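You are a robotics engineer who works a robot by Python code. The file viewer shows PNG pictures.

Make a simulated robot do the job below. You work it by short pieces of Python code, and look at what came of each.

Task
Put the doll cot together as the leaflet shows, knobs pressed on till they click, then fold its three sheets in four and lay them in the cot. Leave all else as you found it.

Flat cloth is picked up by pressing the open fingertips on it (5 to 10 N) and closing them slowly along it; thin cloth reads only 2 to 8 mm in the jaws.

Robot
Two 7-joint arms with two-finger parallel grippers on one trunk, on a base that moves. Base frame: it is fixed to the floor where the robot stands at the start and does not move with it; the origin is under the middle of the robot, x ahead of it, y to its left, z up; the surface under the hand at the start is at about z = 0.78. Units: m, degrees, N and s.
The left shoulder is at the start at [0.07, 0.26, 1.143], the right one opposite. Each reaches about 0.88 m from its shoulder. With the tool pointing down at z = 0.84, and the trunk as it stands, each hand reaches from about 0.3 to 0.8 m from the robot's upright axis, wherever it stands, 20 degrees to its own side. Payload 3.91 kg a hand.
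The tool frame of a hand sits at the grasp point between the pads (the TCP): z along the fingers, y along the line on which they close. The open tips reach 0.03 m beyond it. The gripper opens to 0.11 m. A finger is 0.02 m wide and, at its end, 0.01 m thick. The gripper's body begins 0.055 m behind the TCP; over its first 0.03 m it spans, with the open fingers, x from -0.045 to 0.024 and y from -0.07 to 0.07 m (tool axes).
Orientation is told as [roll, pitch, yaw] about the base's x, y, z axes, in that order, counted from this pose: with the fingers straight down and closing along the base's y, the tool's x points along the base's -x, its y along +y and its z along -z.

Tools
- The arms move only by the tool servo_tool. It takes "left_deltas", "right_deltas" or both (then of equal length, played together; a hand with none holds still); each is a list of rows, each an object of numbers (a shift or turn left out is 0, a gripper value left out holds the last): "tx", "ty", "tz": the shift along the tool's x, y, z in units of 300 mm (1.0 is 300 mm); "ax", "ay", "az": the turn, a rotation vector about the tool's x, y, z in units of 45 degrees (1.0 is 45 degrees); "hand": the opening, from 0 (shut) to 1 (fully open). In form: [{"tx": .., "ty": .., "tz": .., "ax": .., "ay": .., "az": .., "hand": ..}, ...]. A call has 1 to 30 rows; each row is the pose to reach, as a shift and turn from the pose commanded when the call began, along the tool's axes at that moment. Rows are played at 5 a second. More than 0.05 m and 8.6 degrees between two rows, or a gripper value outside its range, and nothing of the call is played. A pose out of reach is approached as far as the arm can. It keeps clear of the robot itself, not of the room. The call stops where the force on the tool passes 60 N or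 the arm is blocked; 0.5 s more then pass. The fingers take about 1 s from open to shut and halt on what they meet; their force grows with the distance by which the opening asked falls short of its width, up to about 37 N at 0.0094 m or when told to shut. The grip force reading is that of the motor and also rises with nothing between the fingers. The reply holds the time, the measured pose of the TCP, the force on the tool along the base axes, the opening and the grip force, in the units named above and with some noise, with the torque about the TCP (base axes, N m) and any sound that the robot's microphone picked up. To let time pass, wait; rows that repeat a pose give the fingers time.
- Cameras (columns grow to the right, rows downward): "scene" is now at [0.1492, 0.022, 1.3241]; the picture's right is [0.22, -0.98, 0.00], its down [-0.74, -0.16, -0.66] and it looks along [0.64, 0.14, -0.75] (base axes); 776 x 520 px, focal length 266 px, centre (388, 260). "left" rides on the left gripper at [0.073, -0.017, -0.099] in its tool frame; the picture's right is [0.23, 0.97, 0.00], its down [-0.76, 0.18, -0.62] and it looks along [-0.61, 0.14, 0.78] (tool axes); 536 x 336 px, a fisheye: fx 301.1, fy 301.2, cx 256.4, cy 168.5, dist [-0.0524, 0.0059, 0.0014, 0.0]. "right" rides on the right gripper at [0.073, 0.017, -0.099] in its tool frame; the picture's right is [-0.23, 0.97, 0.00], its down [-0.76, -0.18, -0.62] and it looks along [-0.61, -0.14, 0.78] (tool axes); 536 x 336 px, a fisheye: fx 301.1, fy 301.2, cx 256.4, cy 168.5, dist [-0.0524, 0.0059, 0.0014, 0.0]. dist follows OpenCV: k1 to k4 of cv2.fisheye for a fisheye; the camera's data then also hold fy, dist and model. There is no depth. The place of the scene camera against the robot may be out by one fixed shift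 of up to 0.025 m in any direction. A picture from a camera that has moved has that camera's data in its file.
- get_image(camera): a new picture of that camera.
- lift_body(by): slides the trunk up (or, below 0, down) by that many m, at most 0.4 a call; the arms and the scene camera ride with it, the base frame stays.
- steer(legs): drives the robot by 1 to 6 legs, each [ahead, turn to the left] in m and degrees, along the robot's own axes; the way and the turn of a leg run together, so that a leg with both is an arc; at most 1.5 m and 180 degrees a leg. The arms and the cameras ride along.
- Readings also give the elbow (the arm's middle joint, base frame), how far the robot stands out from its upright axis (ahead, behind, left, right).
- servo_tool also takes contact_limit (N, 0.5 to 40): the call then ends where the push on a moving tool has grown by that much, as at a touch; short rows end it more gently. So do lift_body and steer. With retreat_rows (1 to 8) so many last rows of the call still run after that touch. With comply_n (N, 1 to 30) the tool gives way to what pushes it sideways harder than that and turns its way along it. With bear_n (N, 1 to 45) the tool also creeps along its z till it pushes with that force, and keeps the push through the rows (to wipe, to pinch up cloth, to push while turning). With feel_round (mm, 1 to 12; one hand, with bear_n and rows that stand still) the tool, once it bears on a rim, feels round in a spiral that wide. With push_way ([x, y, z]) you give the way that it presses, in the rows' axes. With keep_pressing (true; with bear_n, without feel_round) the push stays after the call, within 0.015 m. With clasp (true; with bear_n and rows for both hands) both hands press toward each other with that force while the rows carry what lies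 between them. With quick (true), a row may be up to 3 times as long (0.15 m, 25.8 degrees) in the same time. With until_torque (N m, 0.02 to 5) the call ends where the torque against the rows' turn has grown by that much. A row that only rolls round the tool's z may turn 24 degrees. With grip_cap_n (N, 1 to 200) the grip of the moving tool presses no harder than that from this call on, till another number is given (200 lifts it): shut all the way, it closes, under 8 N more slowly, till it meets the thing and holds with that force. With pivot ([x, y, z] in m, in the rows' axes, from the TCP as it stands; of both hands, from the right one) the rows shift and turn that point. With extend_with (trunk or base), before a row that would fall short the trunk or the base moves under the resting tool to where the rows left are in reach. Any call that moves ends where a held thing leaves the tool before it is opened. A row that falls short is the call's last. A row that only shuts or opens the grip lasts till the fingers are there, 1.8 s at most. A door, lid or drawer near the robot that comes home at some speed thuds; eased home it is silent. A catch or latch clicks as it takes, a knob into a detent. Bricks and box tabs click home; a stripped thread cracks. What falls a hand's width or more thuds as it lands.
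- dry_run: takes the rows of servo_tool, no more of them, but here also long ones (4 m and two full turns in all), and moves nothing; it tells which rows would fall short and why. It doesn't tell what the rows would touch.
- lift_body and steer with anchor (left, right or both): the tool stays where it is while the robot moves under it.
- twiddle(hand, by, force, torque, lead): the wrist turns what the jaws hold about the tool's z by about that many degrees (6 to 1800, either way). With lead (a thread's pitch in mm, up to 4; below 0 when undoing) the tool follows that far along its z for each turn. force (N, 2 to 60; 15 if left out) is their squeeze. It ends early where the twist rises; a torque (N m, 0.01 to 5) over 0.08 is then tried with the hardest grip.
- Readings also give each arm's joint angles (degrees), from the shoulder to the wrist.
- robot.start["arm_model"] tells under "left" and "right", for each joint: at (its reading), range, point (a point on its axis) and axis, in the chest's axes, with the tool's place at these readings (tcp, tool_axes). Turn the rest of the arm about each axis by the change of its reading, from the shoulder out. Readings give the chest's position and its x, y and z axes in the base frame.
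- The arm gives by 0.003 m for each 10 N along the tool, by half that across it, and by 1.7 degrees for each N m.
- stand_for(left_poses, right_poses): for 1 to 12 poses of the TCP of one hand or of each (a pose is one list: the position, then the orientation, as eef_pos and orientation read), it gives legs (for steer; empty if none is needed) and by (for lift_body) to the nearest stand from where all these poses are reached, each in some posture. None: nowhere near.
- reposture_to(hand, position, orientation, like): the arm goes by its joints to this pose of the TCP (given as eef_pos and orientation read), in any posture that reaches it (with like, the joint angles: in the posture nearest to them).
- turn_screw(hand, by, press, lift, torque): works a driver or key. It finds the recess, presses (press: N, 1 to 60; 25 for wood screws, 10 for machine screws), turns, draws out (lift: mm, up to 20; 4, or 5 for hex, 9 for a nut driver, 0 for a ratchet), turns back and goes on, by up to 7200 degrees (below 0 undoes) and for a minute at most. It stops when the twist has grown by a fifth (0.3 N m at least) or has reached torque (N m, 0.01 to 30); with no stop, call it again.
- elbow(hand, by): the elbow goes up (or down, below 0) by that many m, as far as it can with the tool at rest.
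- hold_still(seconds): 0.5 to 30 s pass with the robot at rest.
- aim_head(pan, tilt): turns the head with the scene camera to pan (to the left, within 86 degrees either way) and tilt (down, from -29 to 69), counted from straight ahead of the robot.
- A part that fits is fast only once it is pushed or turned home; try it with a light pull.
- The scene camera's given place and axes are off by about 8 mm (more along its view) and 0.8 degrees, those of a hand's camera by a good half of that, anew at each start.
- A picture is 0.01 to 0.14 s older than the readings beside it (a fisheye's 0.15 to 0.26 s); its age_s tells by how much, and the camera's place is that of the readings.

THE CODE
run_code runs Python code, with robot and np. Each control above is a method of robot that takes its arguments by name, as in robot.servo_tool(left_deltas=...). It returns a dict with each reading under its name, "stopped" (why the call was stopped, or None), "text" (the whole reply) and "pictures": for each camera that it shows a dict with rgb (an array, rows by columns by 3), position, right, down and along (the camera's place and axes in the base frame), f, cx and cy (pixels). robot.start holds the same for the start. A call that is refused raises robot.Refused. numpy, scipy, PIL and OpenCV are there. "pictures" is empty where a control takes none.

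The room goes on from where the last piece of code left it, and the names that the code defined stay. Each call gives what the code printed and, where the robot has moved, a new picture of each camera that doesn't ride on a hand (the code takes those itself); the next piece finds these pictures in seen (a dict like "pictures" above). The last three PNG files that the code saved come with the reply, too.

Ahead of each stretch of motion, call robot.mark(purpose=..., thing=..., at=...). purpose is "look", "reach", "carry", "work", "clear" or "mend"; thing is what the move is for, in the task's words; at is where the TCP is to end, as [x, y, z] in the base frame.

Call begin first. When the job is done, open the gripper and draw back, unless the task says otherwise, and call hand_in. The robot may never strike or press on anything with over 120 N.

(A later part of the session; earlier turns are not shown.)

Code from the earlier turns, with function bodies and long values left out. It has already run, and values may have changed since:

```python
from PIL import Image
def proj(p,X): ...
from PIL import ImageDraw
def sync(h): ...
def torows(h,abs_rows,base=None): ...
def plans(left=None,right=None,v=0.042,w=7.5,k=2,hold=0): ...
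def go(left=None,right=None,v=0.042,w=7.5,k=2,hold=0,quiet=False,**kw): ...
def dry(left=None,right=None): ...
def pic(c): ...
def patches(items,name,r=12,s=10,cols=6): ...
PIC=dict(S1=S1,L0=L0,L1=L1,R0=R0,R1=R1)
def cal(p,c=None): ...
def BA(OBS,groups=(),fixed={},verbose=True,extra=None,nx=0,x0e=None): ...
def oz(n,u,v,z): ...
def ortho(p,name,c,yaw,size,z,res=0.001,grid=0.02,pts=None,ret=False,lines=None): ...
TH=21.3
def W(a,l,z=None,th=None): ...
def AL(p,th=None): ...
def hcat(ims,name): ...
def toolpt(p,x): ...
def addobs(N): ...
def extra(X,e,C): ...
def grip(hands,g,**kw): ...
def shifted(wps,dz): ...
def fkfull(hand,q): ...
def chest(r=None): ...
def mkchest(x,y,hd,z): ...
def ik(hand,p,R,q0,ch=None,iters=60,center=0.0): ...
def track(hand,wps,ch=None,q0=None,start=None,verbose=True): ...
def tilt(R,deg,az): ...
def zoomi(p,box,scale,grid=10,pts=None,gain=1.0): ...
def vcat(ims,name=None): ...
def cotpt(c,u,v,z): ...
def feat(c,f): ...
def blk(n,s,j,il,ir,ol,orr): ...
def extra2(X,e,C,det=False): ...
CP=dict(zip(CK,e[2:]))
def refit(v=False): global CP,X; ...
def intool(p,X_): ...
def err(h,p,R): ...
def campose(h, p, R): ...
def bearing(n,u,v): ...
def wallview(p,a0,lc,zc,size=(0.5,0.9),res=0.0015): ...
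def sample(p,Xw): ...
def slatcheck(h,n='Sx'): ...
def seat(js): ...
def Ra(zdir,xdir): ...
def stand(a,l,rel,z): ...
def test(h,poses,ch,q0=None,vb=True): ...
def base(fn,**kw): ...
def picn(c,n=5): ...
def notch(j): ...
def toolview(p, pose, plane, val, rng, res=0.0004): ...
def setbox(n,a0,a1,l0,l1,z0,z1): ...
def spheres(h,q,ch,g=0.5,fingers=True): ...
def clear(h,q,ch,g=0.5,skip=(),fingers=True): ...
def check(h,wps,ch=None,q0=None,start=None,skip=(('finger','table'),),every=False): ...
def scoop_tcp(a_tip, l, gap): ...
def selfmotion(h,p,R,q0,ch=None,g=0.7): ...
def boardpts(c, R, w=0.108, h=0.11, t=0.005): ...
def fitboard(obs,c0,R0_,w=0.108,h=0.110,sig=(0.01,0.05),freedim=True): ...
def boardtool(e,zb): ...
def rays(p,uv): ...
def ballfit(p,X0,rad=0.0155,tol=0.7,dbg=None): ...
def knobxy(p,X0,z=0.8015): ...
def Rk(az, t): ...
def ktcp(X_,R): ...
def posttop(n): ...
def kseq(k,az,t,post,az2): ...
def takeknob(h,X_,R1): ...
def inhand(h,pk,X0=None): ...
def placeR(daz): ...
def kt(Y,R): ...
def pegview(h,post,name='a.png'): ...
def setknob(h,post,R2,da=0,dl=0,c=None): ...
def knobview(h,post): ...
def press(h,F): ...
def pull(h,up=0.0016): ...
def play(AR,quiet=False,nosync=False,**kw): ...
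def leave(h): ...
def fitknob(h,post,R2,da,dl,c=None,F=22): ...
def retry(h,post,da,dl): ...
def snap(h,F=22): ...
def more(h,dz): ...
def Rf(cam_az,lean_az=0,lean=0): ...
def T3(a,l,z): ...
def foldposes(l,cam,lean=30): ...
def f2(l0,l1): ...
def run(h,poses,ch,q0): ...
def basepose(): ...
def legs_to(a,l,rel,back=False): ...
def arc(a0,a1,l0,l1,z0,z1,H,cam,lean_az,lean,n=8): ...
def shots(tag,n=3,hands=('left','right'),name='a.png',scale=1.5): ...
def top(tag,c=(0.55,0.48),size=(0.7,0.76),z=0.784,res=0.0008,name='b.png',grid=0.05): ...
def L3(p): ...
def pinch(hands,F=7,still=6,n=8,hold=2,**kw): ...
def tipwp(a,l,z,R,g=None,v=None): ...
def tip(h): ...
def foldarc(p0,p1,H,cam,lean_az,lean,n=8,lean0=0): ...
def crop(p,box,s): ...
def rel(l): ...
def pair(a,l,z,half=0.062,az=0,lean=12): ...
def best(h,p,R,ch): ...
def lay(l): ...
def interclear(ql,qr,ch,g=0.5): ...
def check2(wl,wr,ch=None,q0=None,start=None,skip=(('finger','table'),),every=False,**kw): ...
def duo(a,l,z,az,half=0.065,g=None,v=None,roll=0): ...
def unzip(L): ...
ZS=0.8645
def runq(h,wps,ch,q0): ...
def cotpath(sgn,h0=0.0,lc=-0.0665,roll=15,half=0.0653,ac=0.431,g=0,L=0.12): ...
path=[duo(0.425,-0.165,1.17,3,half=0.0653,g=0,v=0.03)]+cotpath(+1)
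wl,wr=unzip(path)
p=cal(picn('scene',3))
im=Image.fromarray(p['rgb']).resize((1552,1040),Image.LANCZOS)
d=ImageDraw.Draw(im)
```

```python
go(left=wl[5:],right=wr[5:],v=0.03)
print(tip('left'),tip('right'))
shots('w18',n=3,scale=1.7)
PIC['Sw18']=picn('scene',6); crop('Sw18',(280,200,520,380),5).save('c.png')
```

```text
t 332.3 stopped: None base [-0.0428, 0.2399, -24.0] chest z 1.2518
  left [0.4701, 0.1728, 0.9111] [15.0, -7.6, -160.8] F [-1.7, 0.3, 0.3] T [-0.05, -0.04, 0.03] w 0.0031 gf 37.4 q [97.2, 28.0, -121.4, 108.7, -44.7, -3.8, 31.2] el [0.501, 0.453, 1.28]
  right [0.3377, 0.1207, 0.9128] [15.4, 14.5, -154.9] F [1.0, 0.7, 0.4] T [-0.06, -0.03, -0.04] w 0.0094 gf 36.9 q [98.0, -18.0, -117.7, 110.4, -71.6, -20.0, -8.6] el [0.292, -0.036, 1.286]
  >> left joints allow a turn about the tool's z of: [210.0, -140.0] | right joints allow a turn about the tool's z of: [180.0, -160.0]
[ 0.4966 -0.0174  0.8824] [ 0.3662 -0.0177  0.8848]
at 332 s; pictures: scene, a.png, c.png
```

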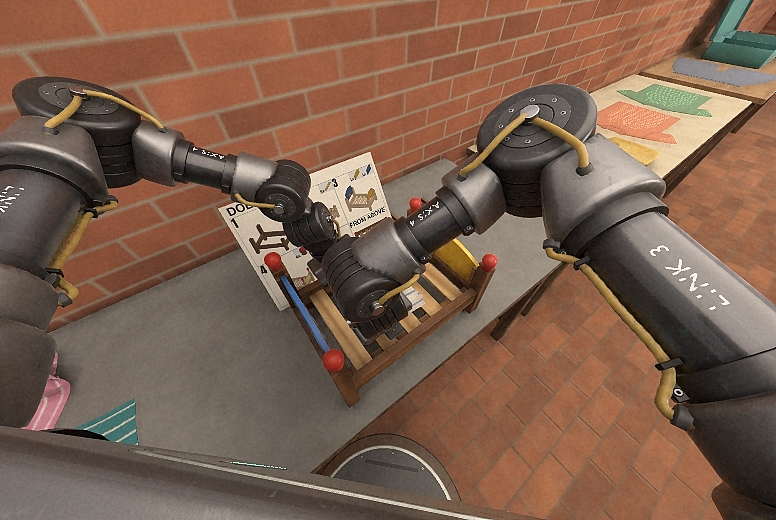

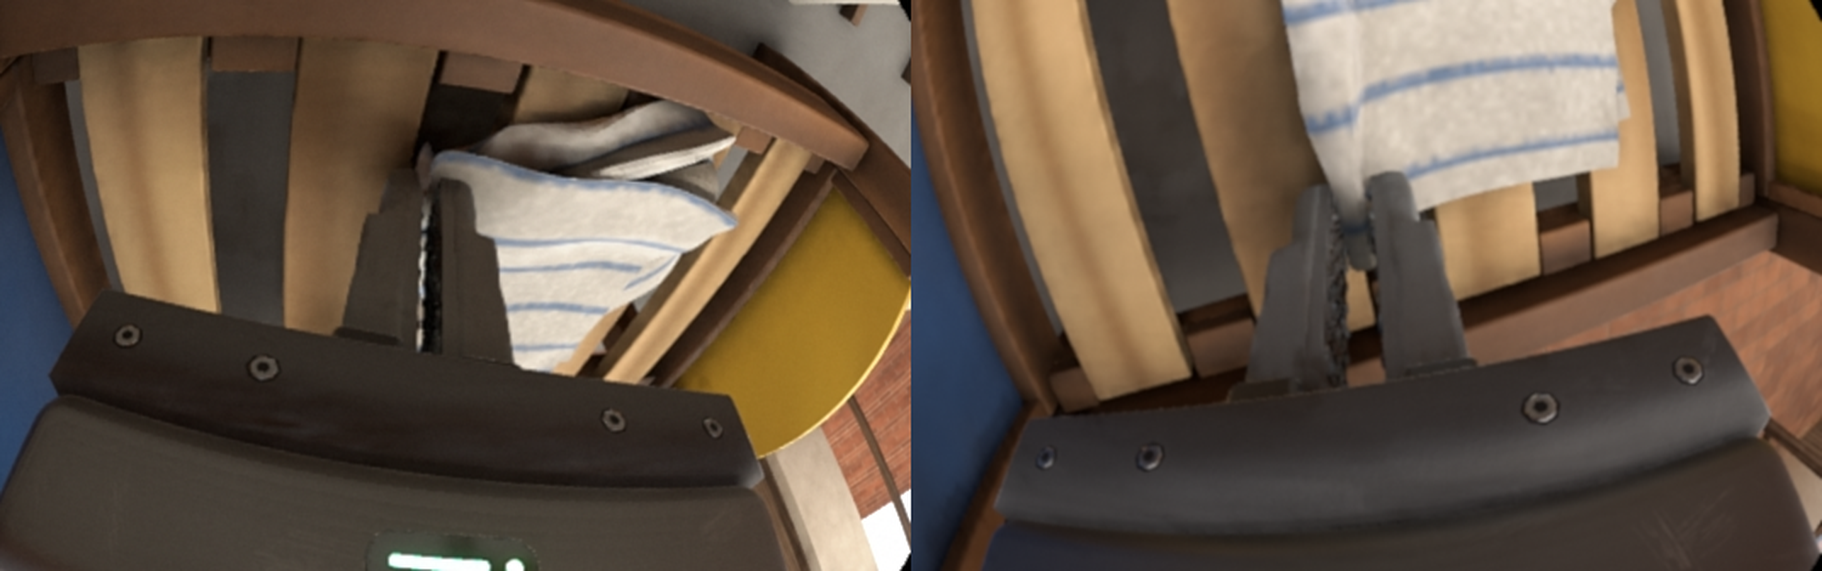

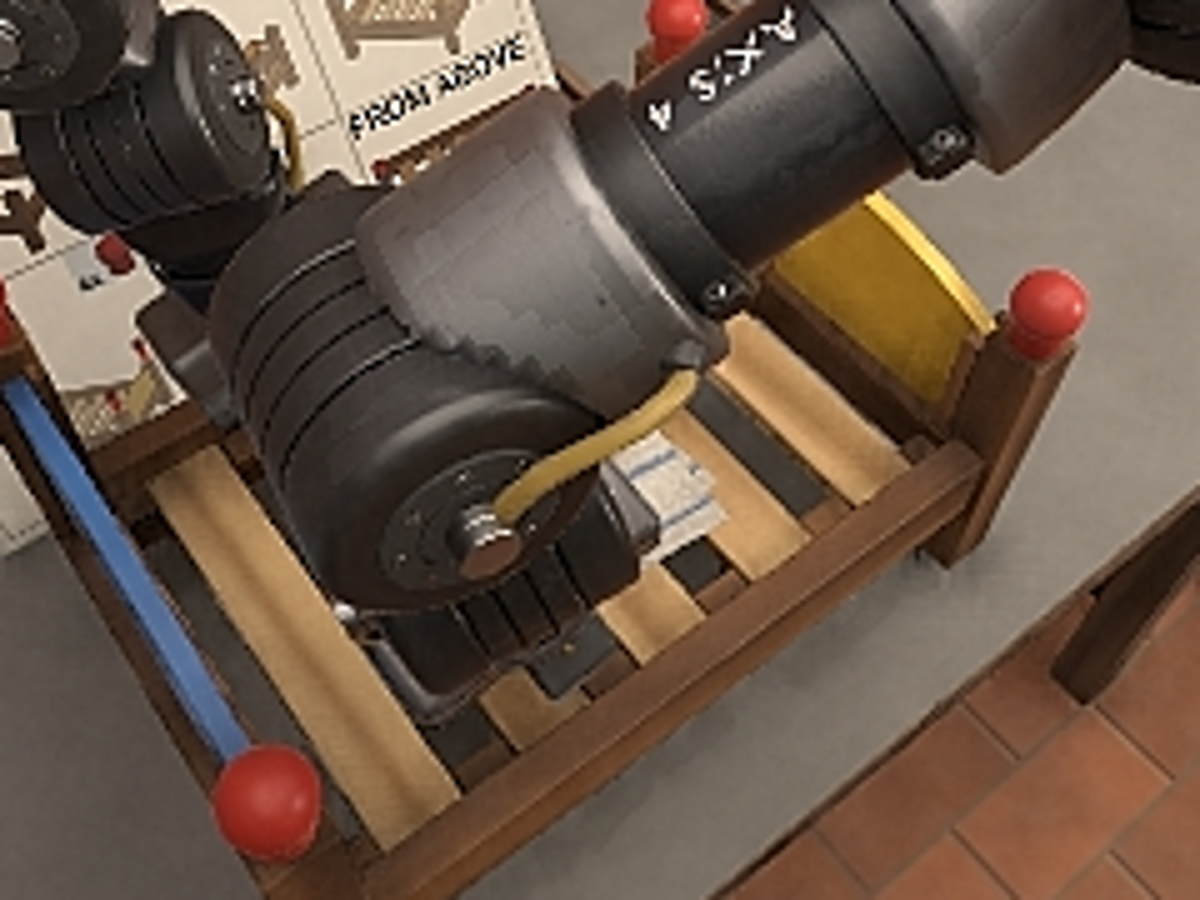

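```python
robot.mark(purpose='clear',thing='white striped sheet',at=L3(T3(0.55,0.0,1.12)))
def robpt(x,y,st):
    t=np.radians(st[2]); return (st[0]+x*np.cos(t)-y*np.sin(t), st[1]+x*np.sin(t)+y*np.cos(t))
def cotrelease(sgn,h0=0.0,lc=-0.0665,ac=0.431,d0=0.049):
    g=0.03/0.11
    return [duo(ac,lc+sgn*(d0+0.004),ZS+h0+0.016,0,g=g,v=0.0015,roll=sgn*15),duo(ac,lc+sgn*(d0+0.02),ZS+h0+0.022,0,g=g,v=0.008,roll=sgn*10),duo(ac,lc+sgn*(d0+0.025),ZS+h0+0.07,0,g=g,v=0.02,roll=sgn*4)]
wl,wr=unzip(cotrelease(+1))
b=basepose(); g8=0.044/0.11
pl=robpt(0.53,0.21,b);pr=robpt(0.47,-0.06,b); print(pl,pr)
wl+=[tipwp(0.51,0.01,1.03,Rf(5,0,4),g8),tipwp(*pl,1.09,Rf(22),g8)]
wr+=[tipwp(0.355,-0.03,1.03,Rf(0,180,12),g8),tipwp(*pr,1.09,Rf(22),g8)]
check2(wl,wr,skip=(('finger','cot'),),k=1)
go(left=wl,right=wr,k=1)
shots('w19',n=3,scale=1.7)
PIC['Sw19']=picn('scene',8); crop('Sw19',(280,200,520,380),5).save('c.png')
```

```text
(np.float64(0.5693346676527016), np.float64(0.010049044599536427)) (np.float64(0.3352151275383633), np.float64(-0.13721955672692))
14 rows; inter (0.045, 'block', 'cam') ik {'left': 0.0, 'right': 0.0} clear {'left': (0.034, 'house', 'FL'), 'right': (0.029, 'house', 'NL')}
  end [ 121.   25. -115.   99.  -75.   25.   49.] [ 122.    9. -109.  105.  -68.   27.  -60.]
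t 335.7 stopped: None base [-0.0428, 0.2399, -24.0] chest z 1.2533
  left [0.5271, 0.2162, 1.1195] [0.3, -0.1, -136.7] F [-0.2, 0.1, -0.4] T [-0.02, -0.04, 0.01] w 0.0433 gf 0.0 q [123.5, 23.9, -120.1, 100.6, -69.1, 26.9, 50.6] el [0.454, 0.445, 1.438]
  right [0.3625, -0.0057, 1.1202] [-0.1, -0.1, -136.4] F [-0.4, 0.4, -0.3] T [-0.05, -0.05, -0.01] w 0.0429 gf 0.0 q [121.8, 8.4, -109.3, 105.3, -67.7, 26.7, -60.5] el [0.203, -0.182, 1.444]
  >> left joints allow a turn about the tool's z of: [230.0, -120.0] | right joints allow a turn about the tool's z of: [230.0, -120.0]
at 336 s; pictures: scene, a.png, c.png
```

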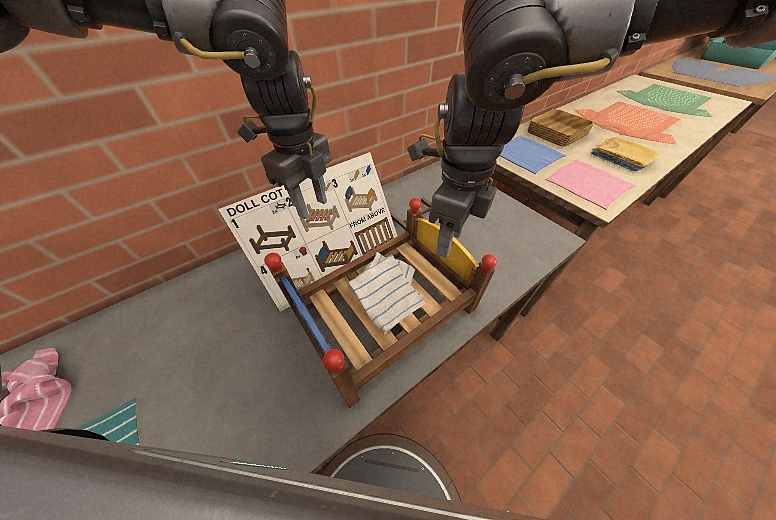

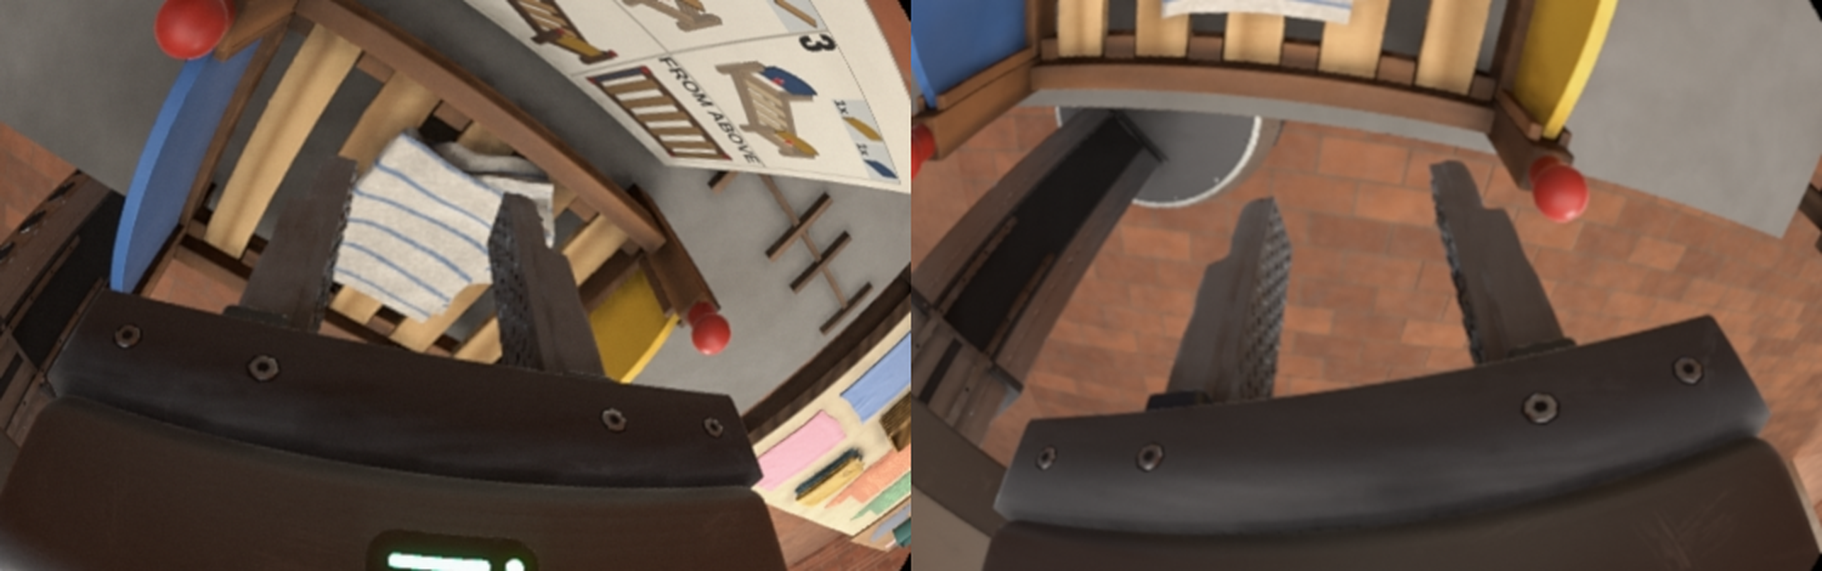

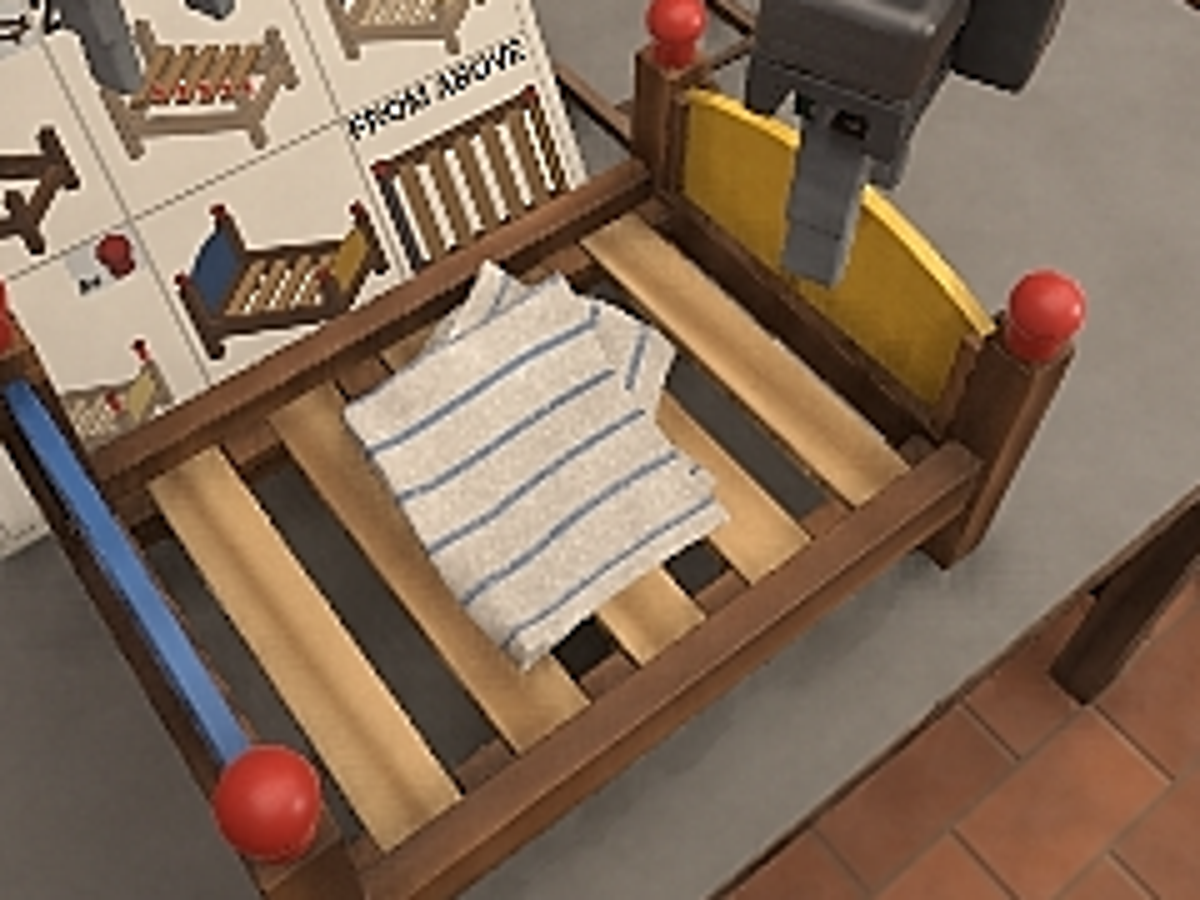

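```python
PIC['Lw19']=picn('left',10)
a=ortho(PIC['Lw19'],None,W(0.44,-0.07),TH,(0.28,0.24),0.872,res=0.00033,grid=0.02)
b=ortho(PIC['Sw19'],None,W(0.44,-0.07),TH,(0.28,0.24),0.872,res=0.00033,grid=0.02)
Image.fromarray(np.hstack([np.array(a),np.array(b)])).save('a.png')
crop('Lw19',(180,50,350,210),6).save('b.png')
crop('Lw18',(220,30,460,230),5).save('c.png')
```

```text
at 336 s; pictures: a.png, b.png, c.png
```

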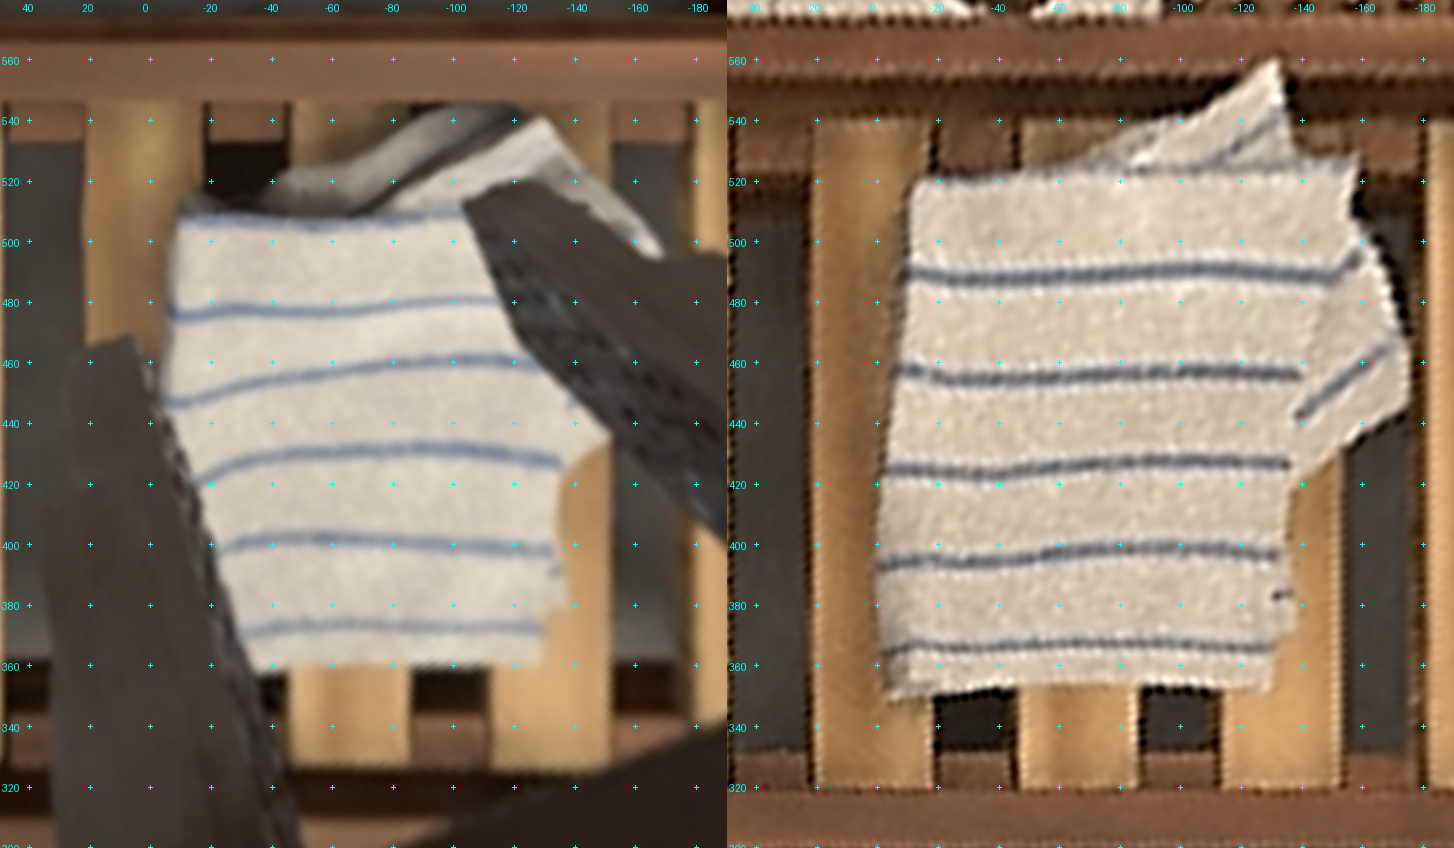

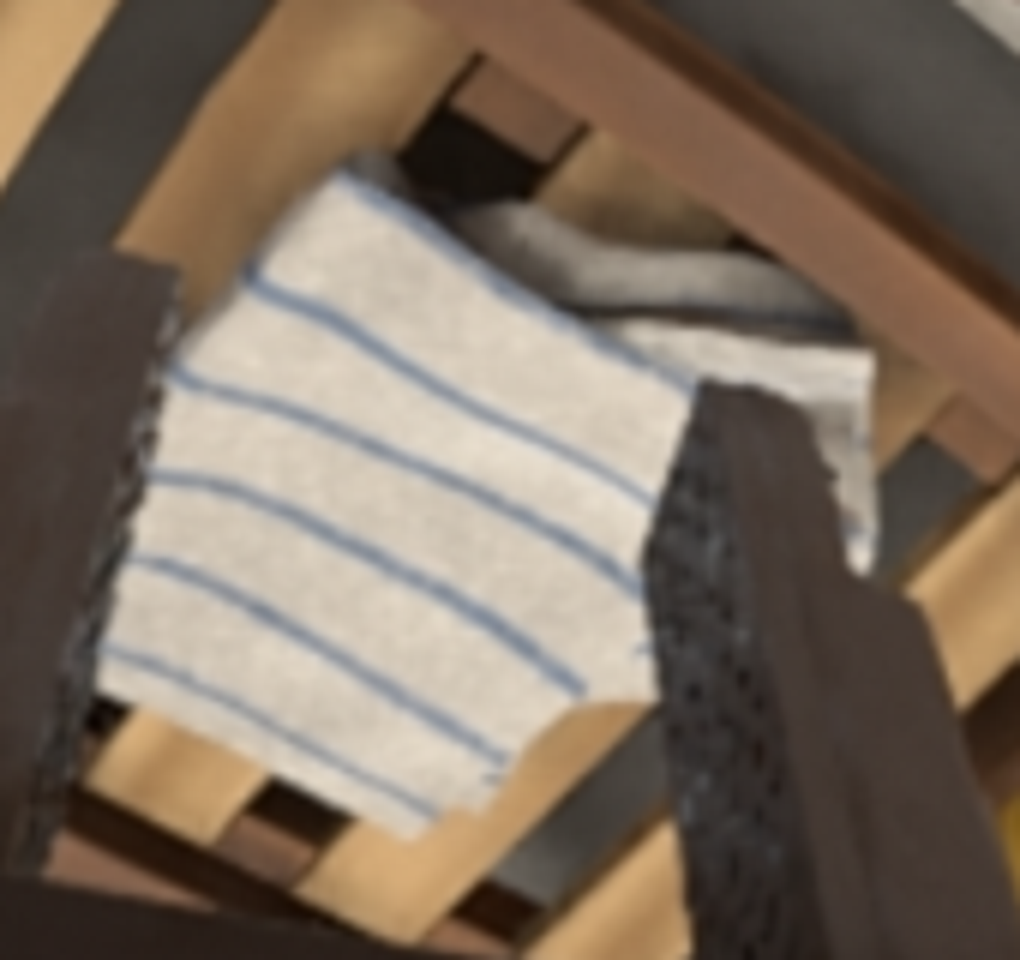

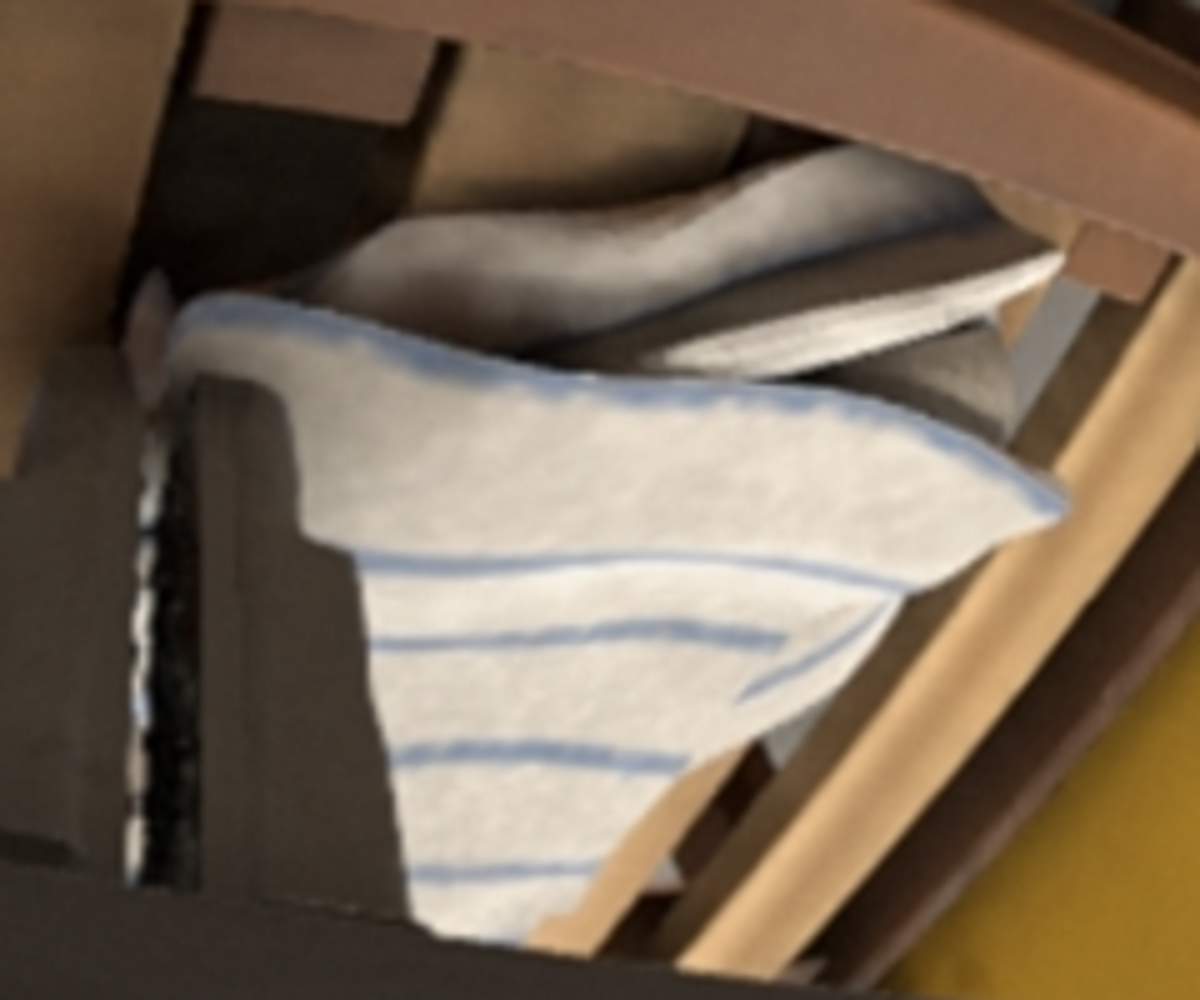

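```python
PIC['Sw16']=p
a=crop('Sw16',(370,160,460,285),9);b=crop('Sw15',(390,290,450,340),14)
im=Image.new('RGB',(a.width+b.width,a.height));im.paste(a,(0,0));im.paste(b,(a.width,0));im.save('a.png')
a=crop('Lw17',(220,0,400,160),5);b=crop('Lw16',(190,0,350,160),5)
Image.fromarray(np.hstack([np.array(a),np.array(b)])).save('b.png')
a=crop('Rw18',(200,0,440,170),4);b=crop('Rw14',(190,20,330,190),4)
Image.fromarray(np.hstack([np.array(a),np.array(b)])).save('c.png')
```

```text
at 336 s; pictures: a.png, b.png, c.png
```

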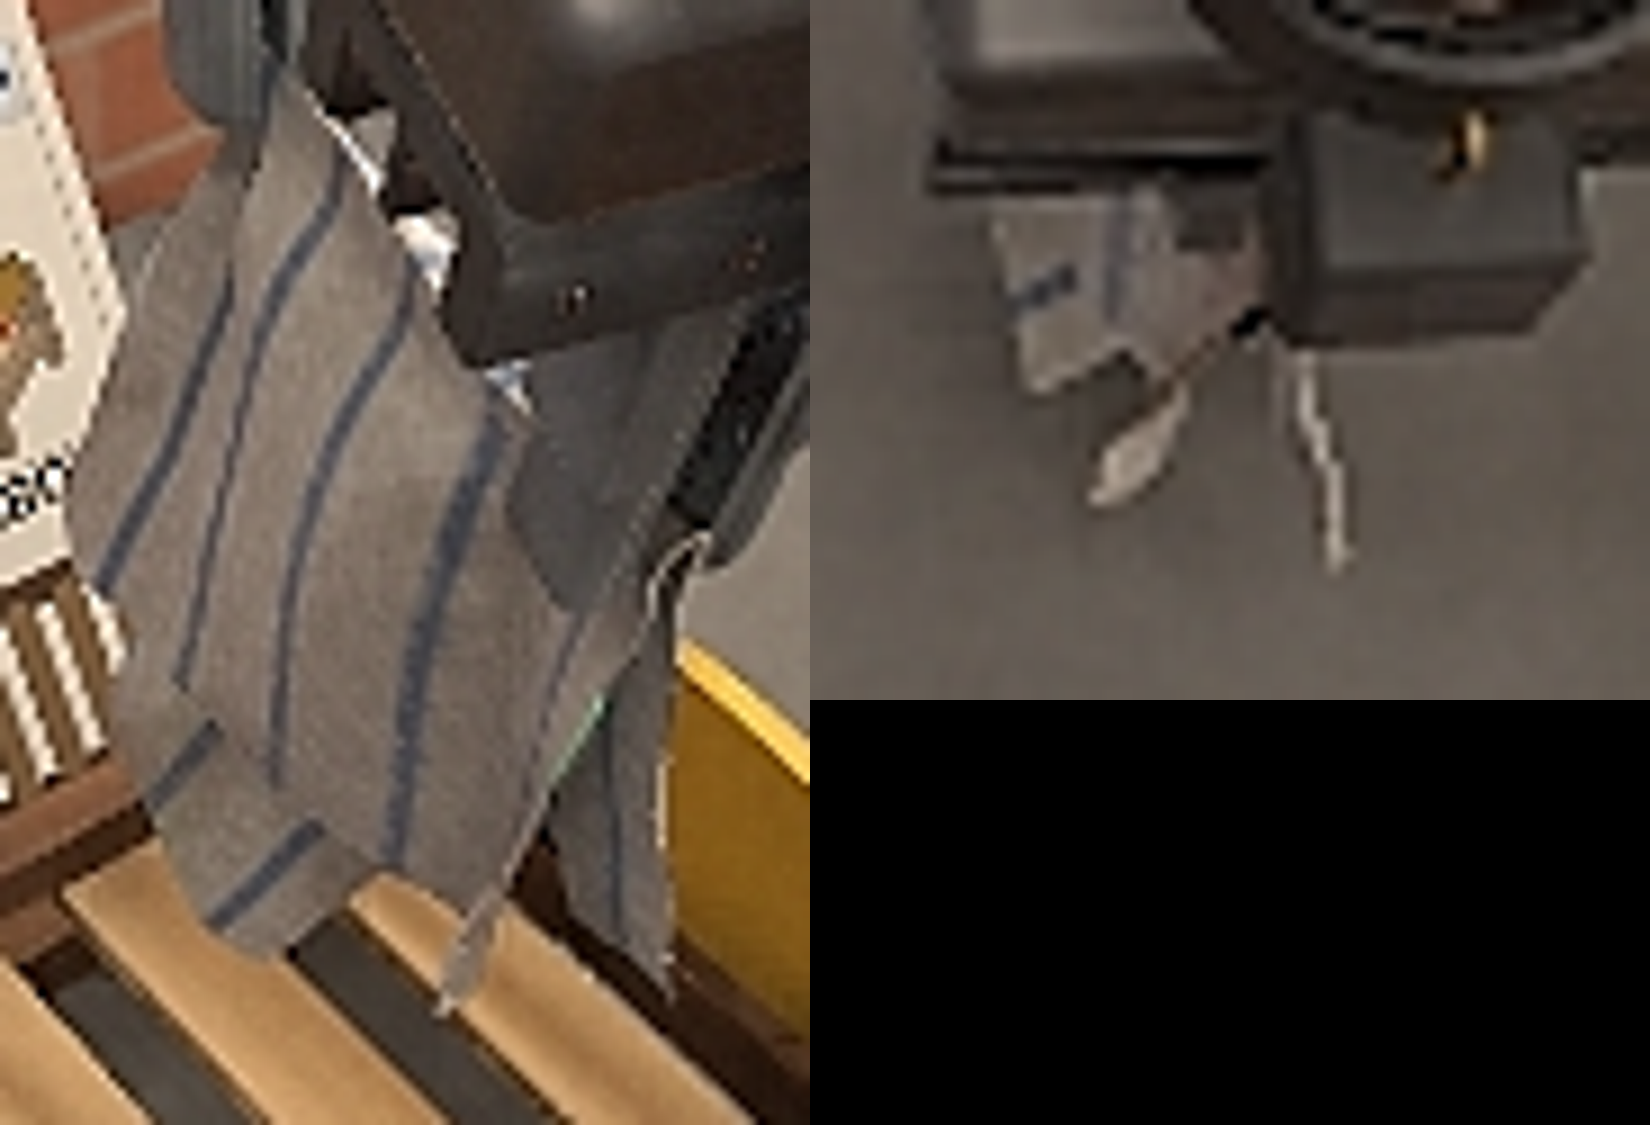

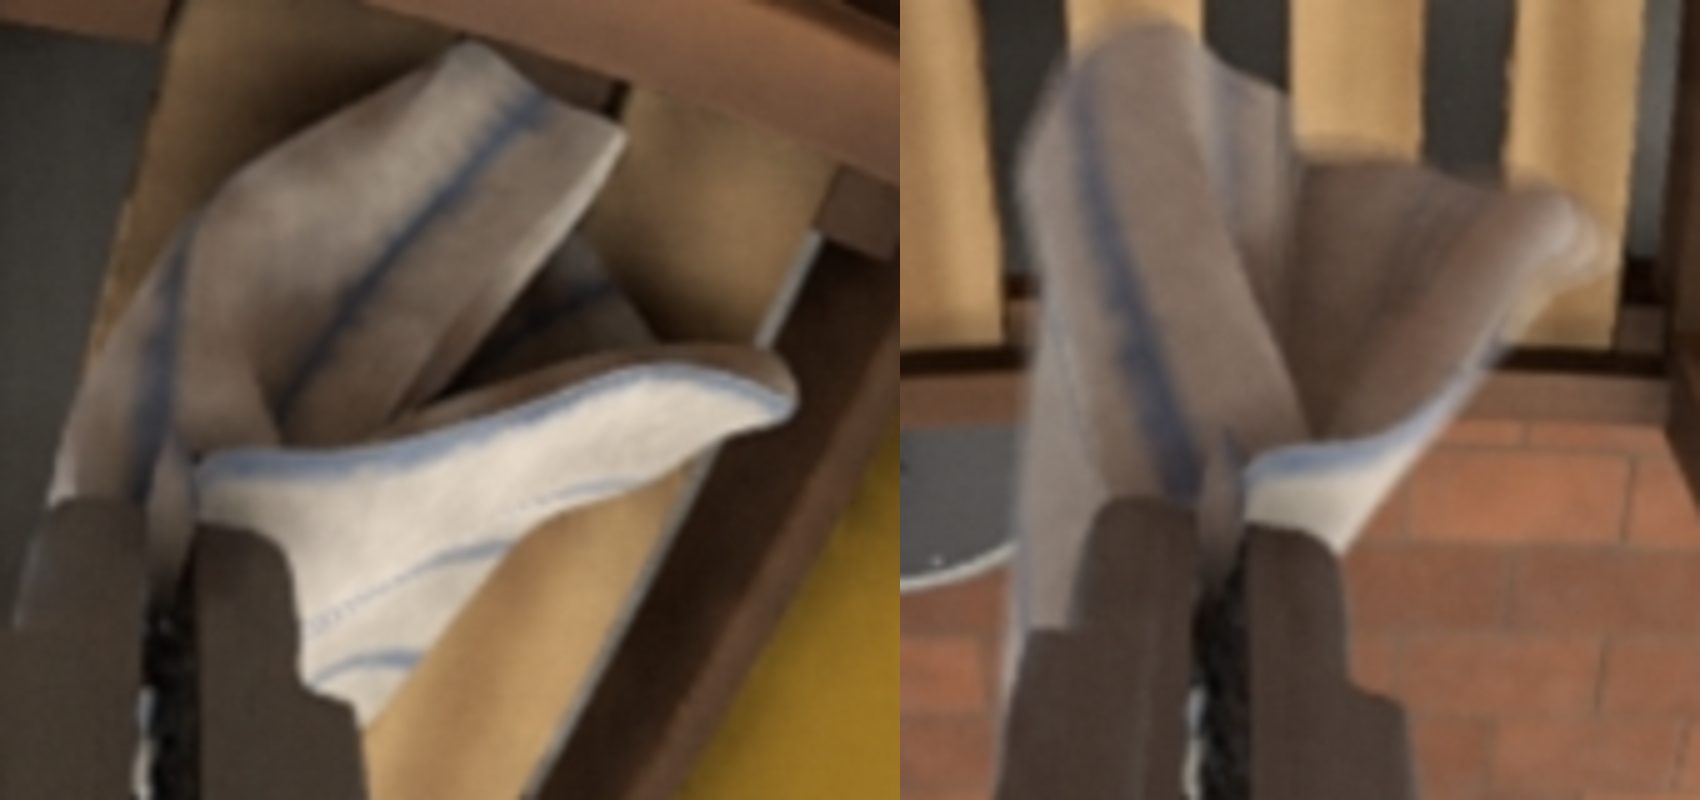

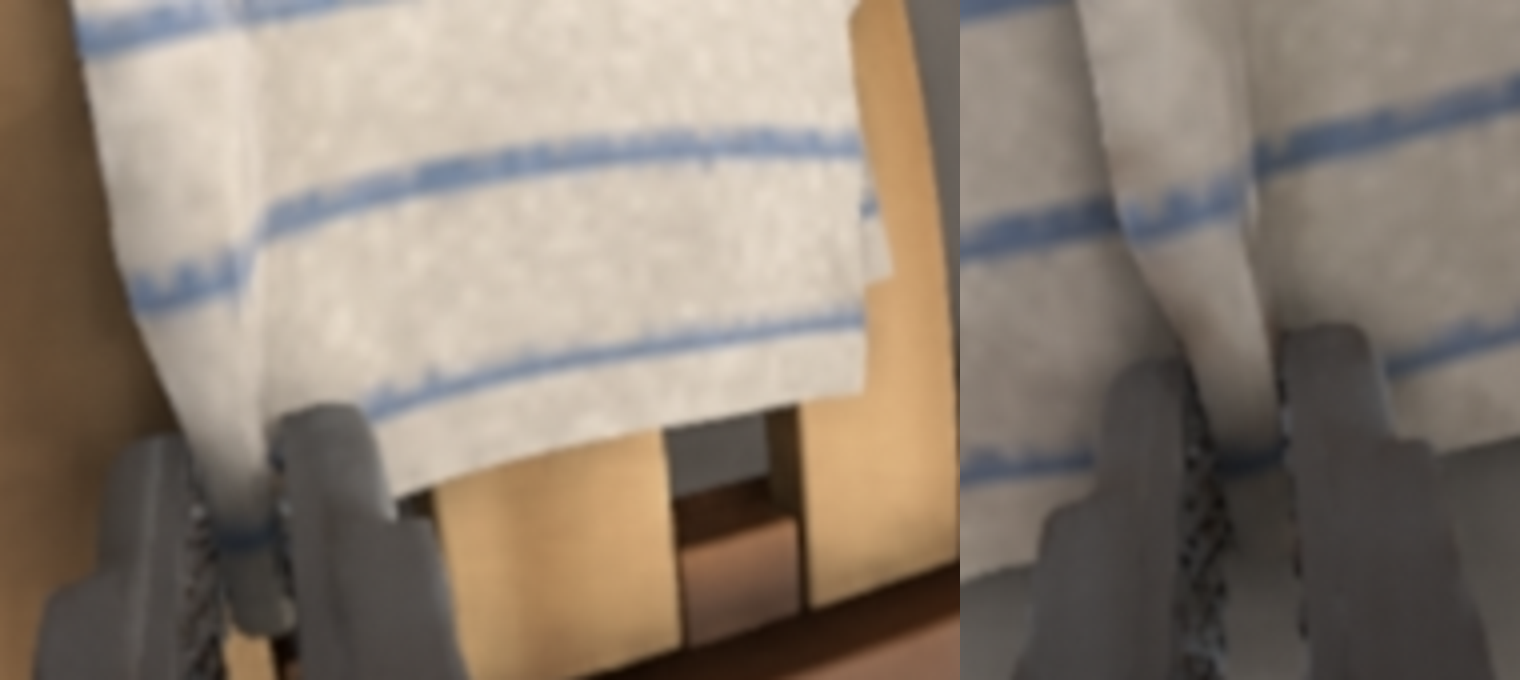

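```python
robot.mark(purpose='mend',thing='white striped sheet',at=L3(T3(0.455,-0.154,0.897)))
for h in('left','right'): sync(h)
g9=0.036/0.11
wr=[tipwp(0.43,-0.15,1.02,Rf(70),g9),tipwp(0.455,-0.154,0.94,Rf(90),g9),tipwp(0.455,-0.154,0.90,Rf(90),g9,0.02)]
b=basepose(); pl=robpt(0.47,0.27,b)
wl=[tipwp(*pl,1.10,Rf(0),g8)]
check2(wl,wr,skip=(('finger','cot'),))
go(left=wl,right=wr)
PIC['Rw20']=picn('right',8)
a=ortho(PIC['Rw20'],None,W(0.45,-0.14),TH,(0.22,0.14),0.867,res=0.00025,grid=0.02)
b_=Image.fromarray(PIC['Rw20']['rgb']).resize((1404,880),Image.BICUBIC)
Image.fromarray(np.hstack([np.array(a)[:879],np.array(b_)[:879]])).save('a.png')
```

```text
14 rows; inter (0.097, 'house', 'cam') ik {'left': 0.0, 'right': 0.0} clear {'left': (0.061, 'finger', 'FL'), 'right': (0.056, 'block', 'yellow')}
  end [ 128.   36. -119.  116.  -72.   25.   31.] [ 100.  -11. -128.   68.  -56.   23. -142.]
t 338.9 stopped: None base [-0.0428, 0.2399, -24.0] chest z 1.2507
  left [0.4958, 0.2954, 1.1308] [0.1, 0.0, -158.8] F [-0.1, 0.0, 0.1] T [0.0, -0.02, 0.01] w 0.0433 gf 0.0 q [130.1, 35.3, -121.4, 115.9, -70.4, 25.9, 31.0] el [0.438, 0.527, 1.447]
  right [0.4805, 0.0207, 0.93] [0.0, -0.1, -69.0] F [0.1, 0.0, -0.5] T [0.0, 0.01, -0.01] w 0.0371 gf 0.2 q [101.1, -11.2, -129.3, 68.4, -54.1, 24.4, -141.0] el [0.286, -0.084, 1.302]
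  >> left joints allow a turn about the tool's z of: [200.0, -140.0] | right joints allow a turn about the tool's z of: [330.0, -40.0]
at 339 s; pictures: scene, a.png
```

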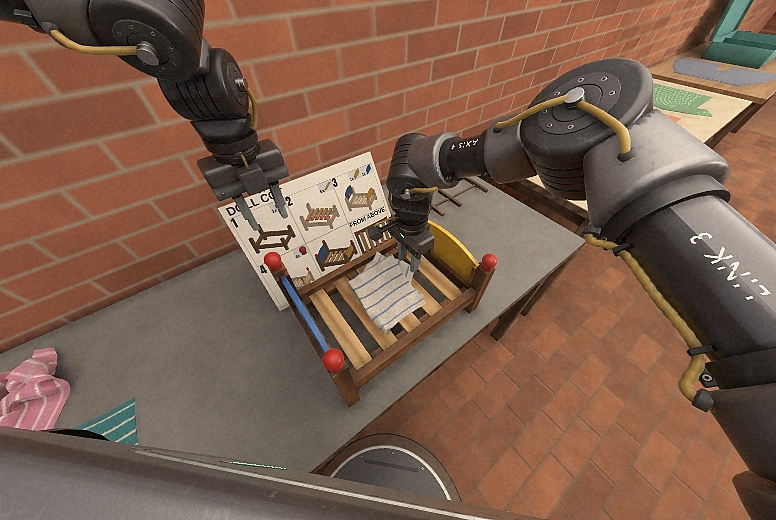

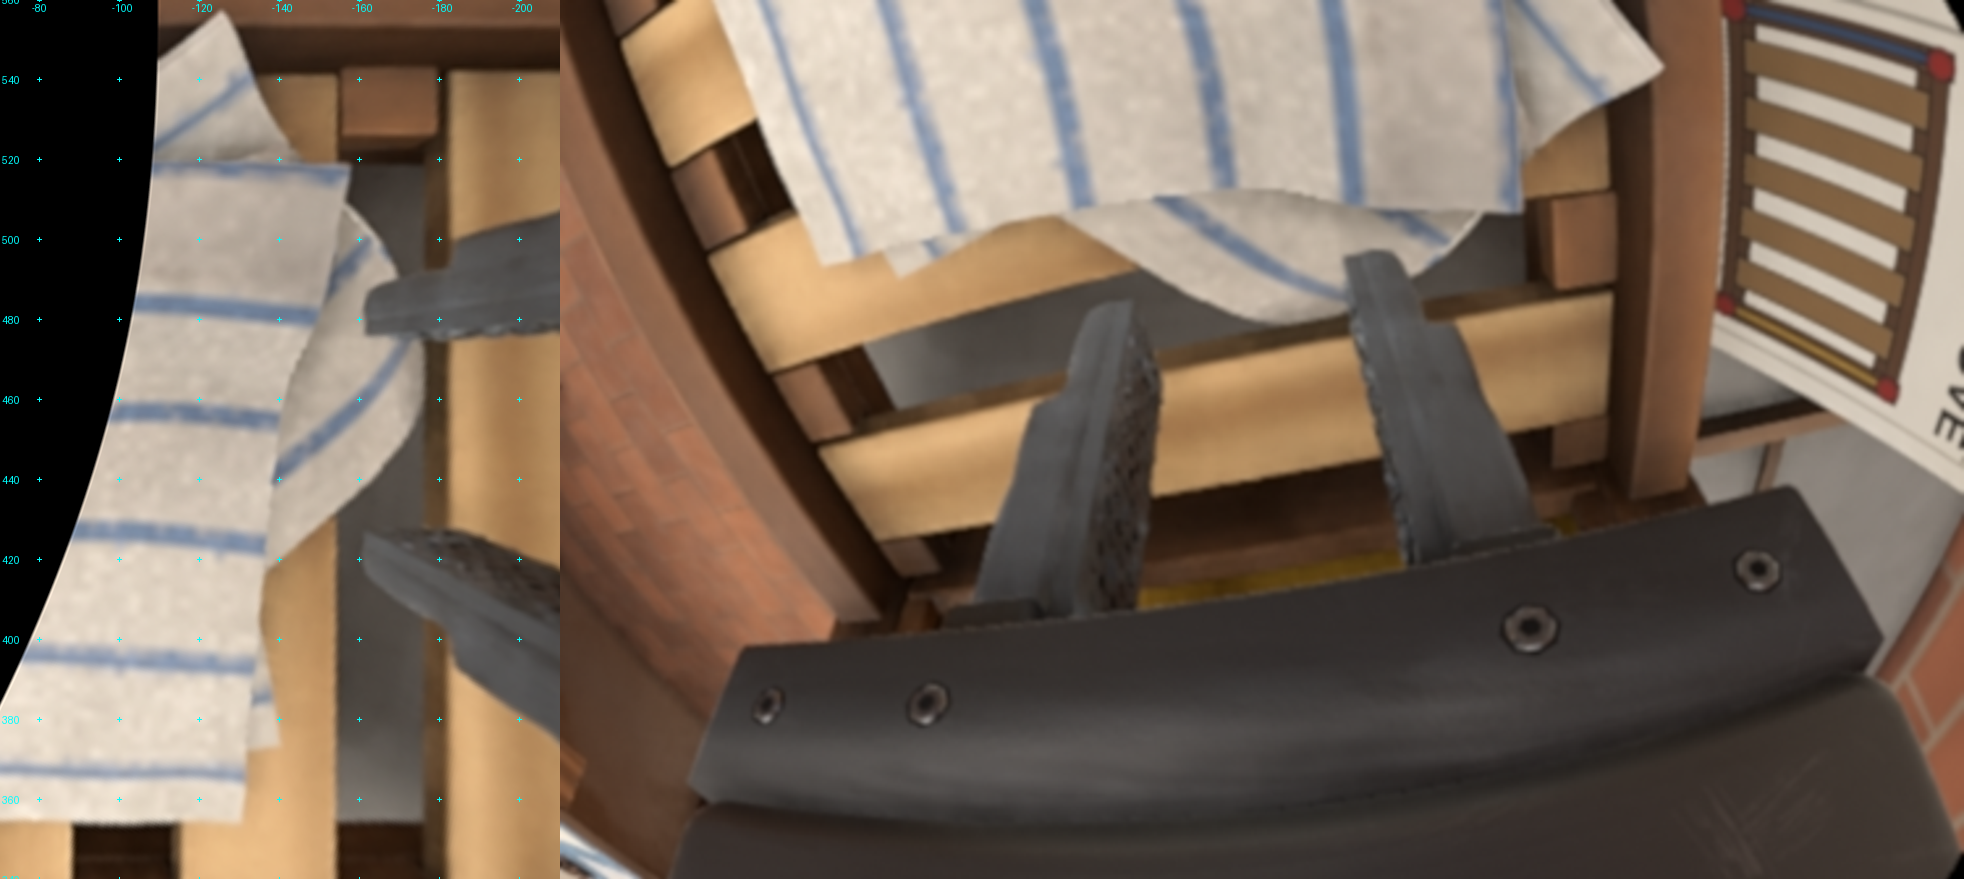

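```python
go(right=[tipwp(0.4555,-0.1535,0.869,Rf(90),0.038/0.11,0.014)],k=1,quiet=True)
r=pinch(['right'],F=6,still=2,n=6,hold=1)
print(tip('right'))
shots('w21',n=4,scale=2.4,hands=('right',))
```

```text
t 348.4 stopped: None base [-0.0428, 0.2399, -24.0] chest z 1.2525
  right [0.481, 0.0217, 0.8995] [0.0, -0.3, -69.0] F [-0.9, -0.6, 7.5] T [0.02, 0.05, 0.0] w 0.0 gf 19.3 q [96.0, -11.6, -128.0, 64.4, -56.0, 21.1, -144.1] el [0.289, -0.082, 1.272]
  >> right joints allow a turn about the tool's z of: [330.0, -40.0]
[ 0.456  -0.1547  0.8695]
at 348 s; pictures: scene, a.png
```

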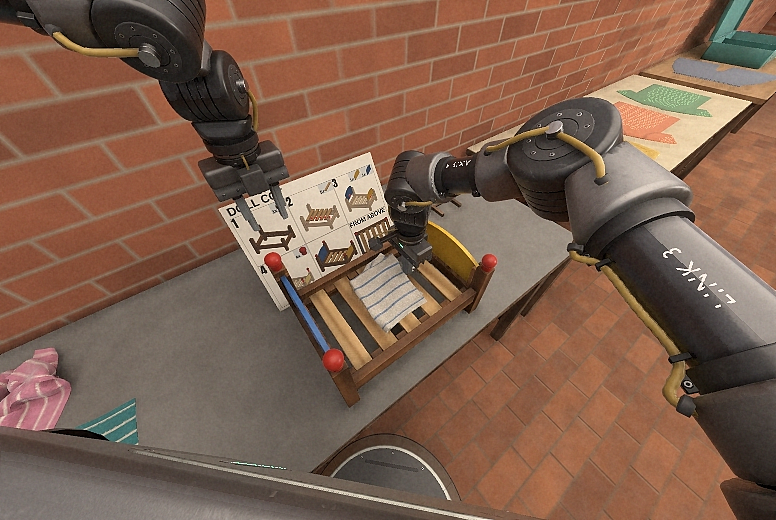

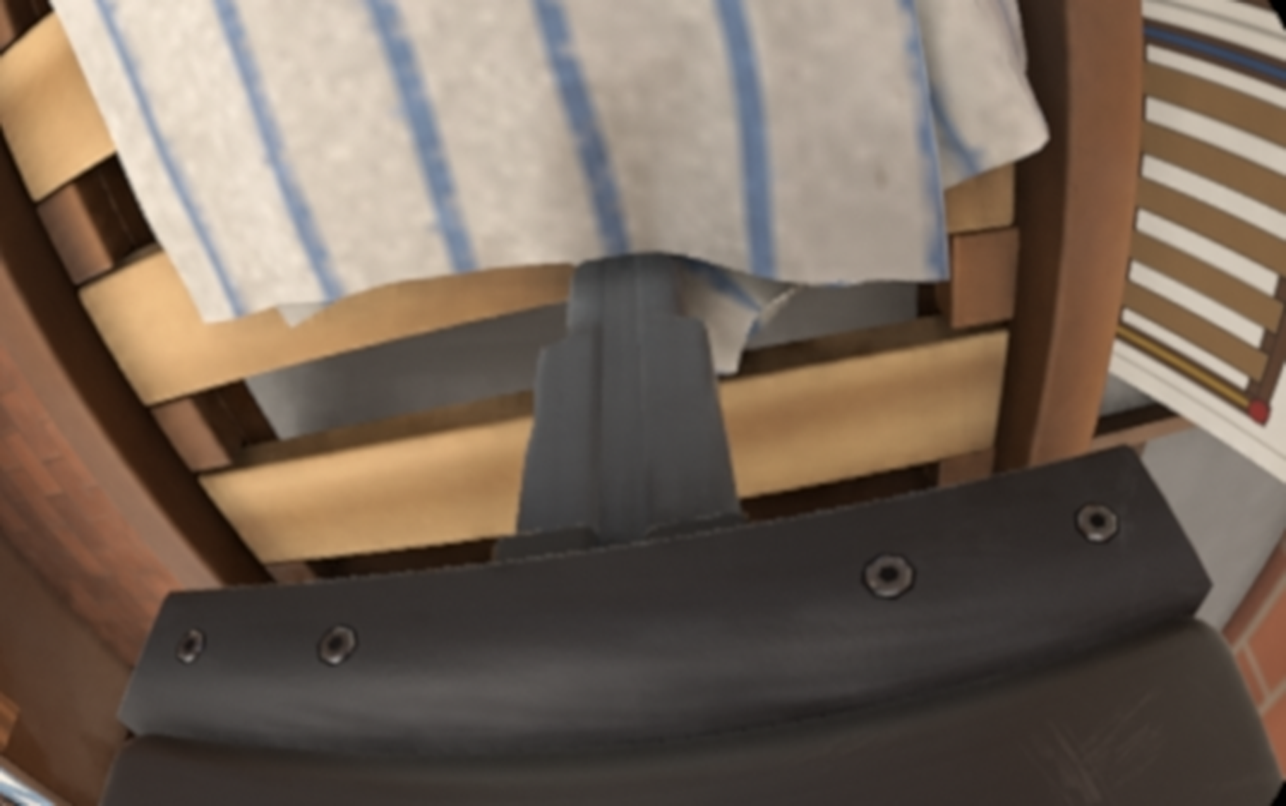

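```python
robot.mark(purpose='mend',thing='white striped sheet',at=L3(T3(0.47,-0.15,0.94)))
go(right=[tipwp(0.456,-0.1545,0.89,Rf(90),0.0,0.012),tipwp(0.47,-0.15,0.915,Rf(90),0.05/0.11,0.01)],k=1,quiet=True)
PIC['Rw22']=picn('right',8);PIC['Sw22']=picn('scene',10)
a=ortho(PIC['Rw22'],None,W(0.45,-0.14),TH,(0.22,0.14),0.867,res=0.00025,grid=0.02)
b_=Image.fromarray(PIC['Rw22']['rgb']).resize((1404,880),Image.BICUBIC)
Image.fromarray(np.hstack([np.array(a)[:879],np.array(b_)[:879]])).save('a.png')
crop('Sw22',(340,230,450,340),9).save('b.png')
```

```text
at 350 s; pictures: scene, a.png, b.png
```

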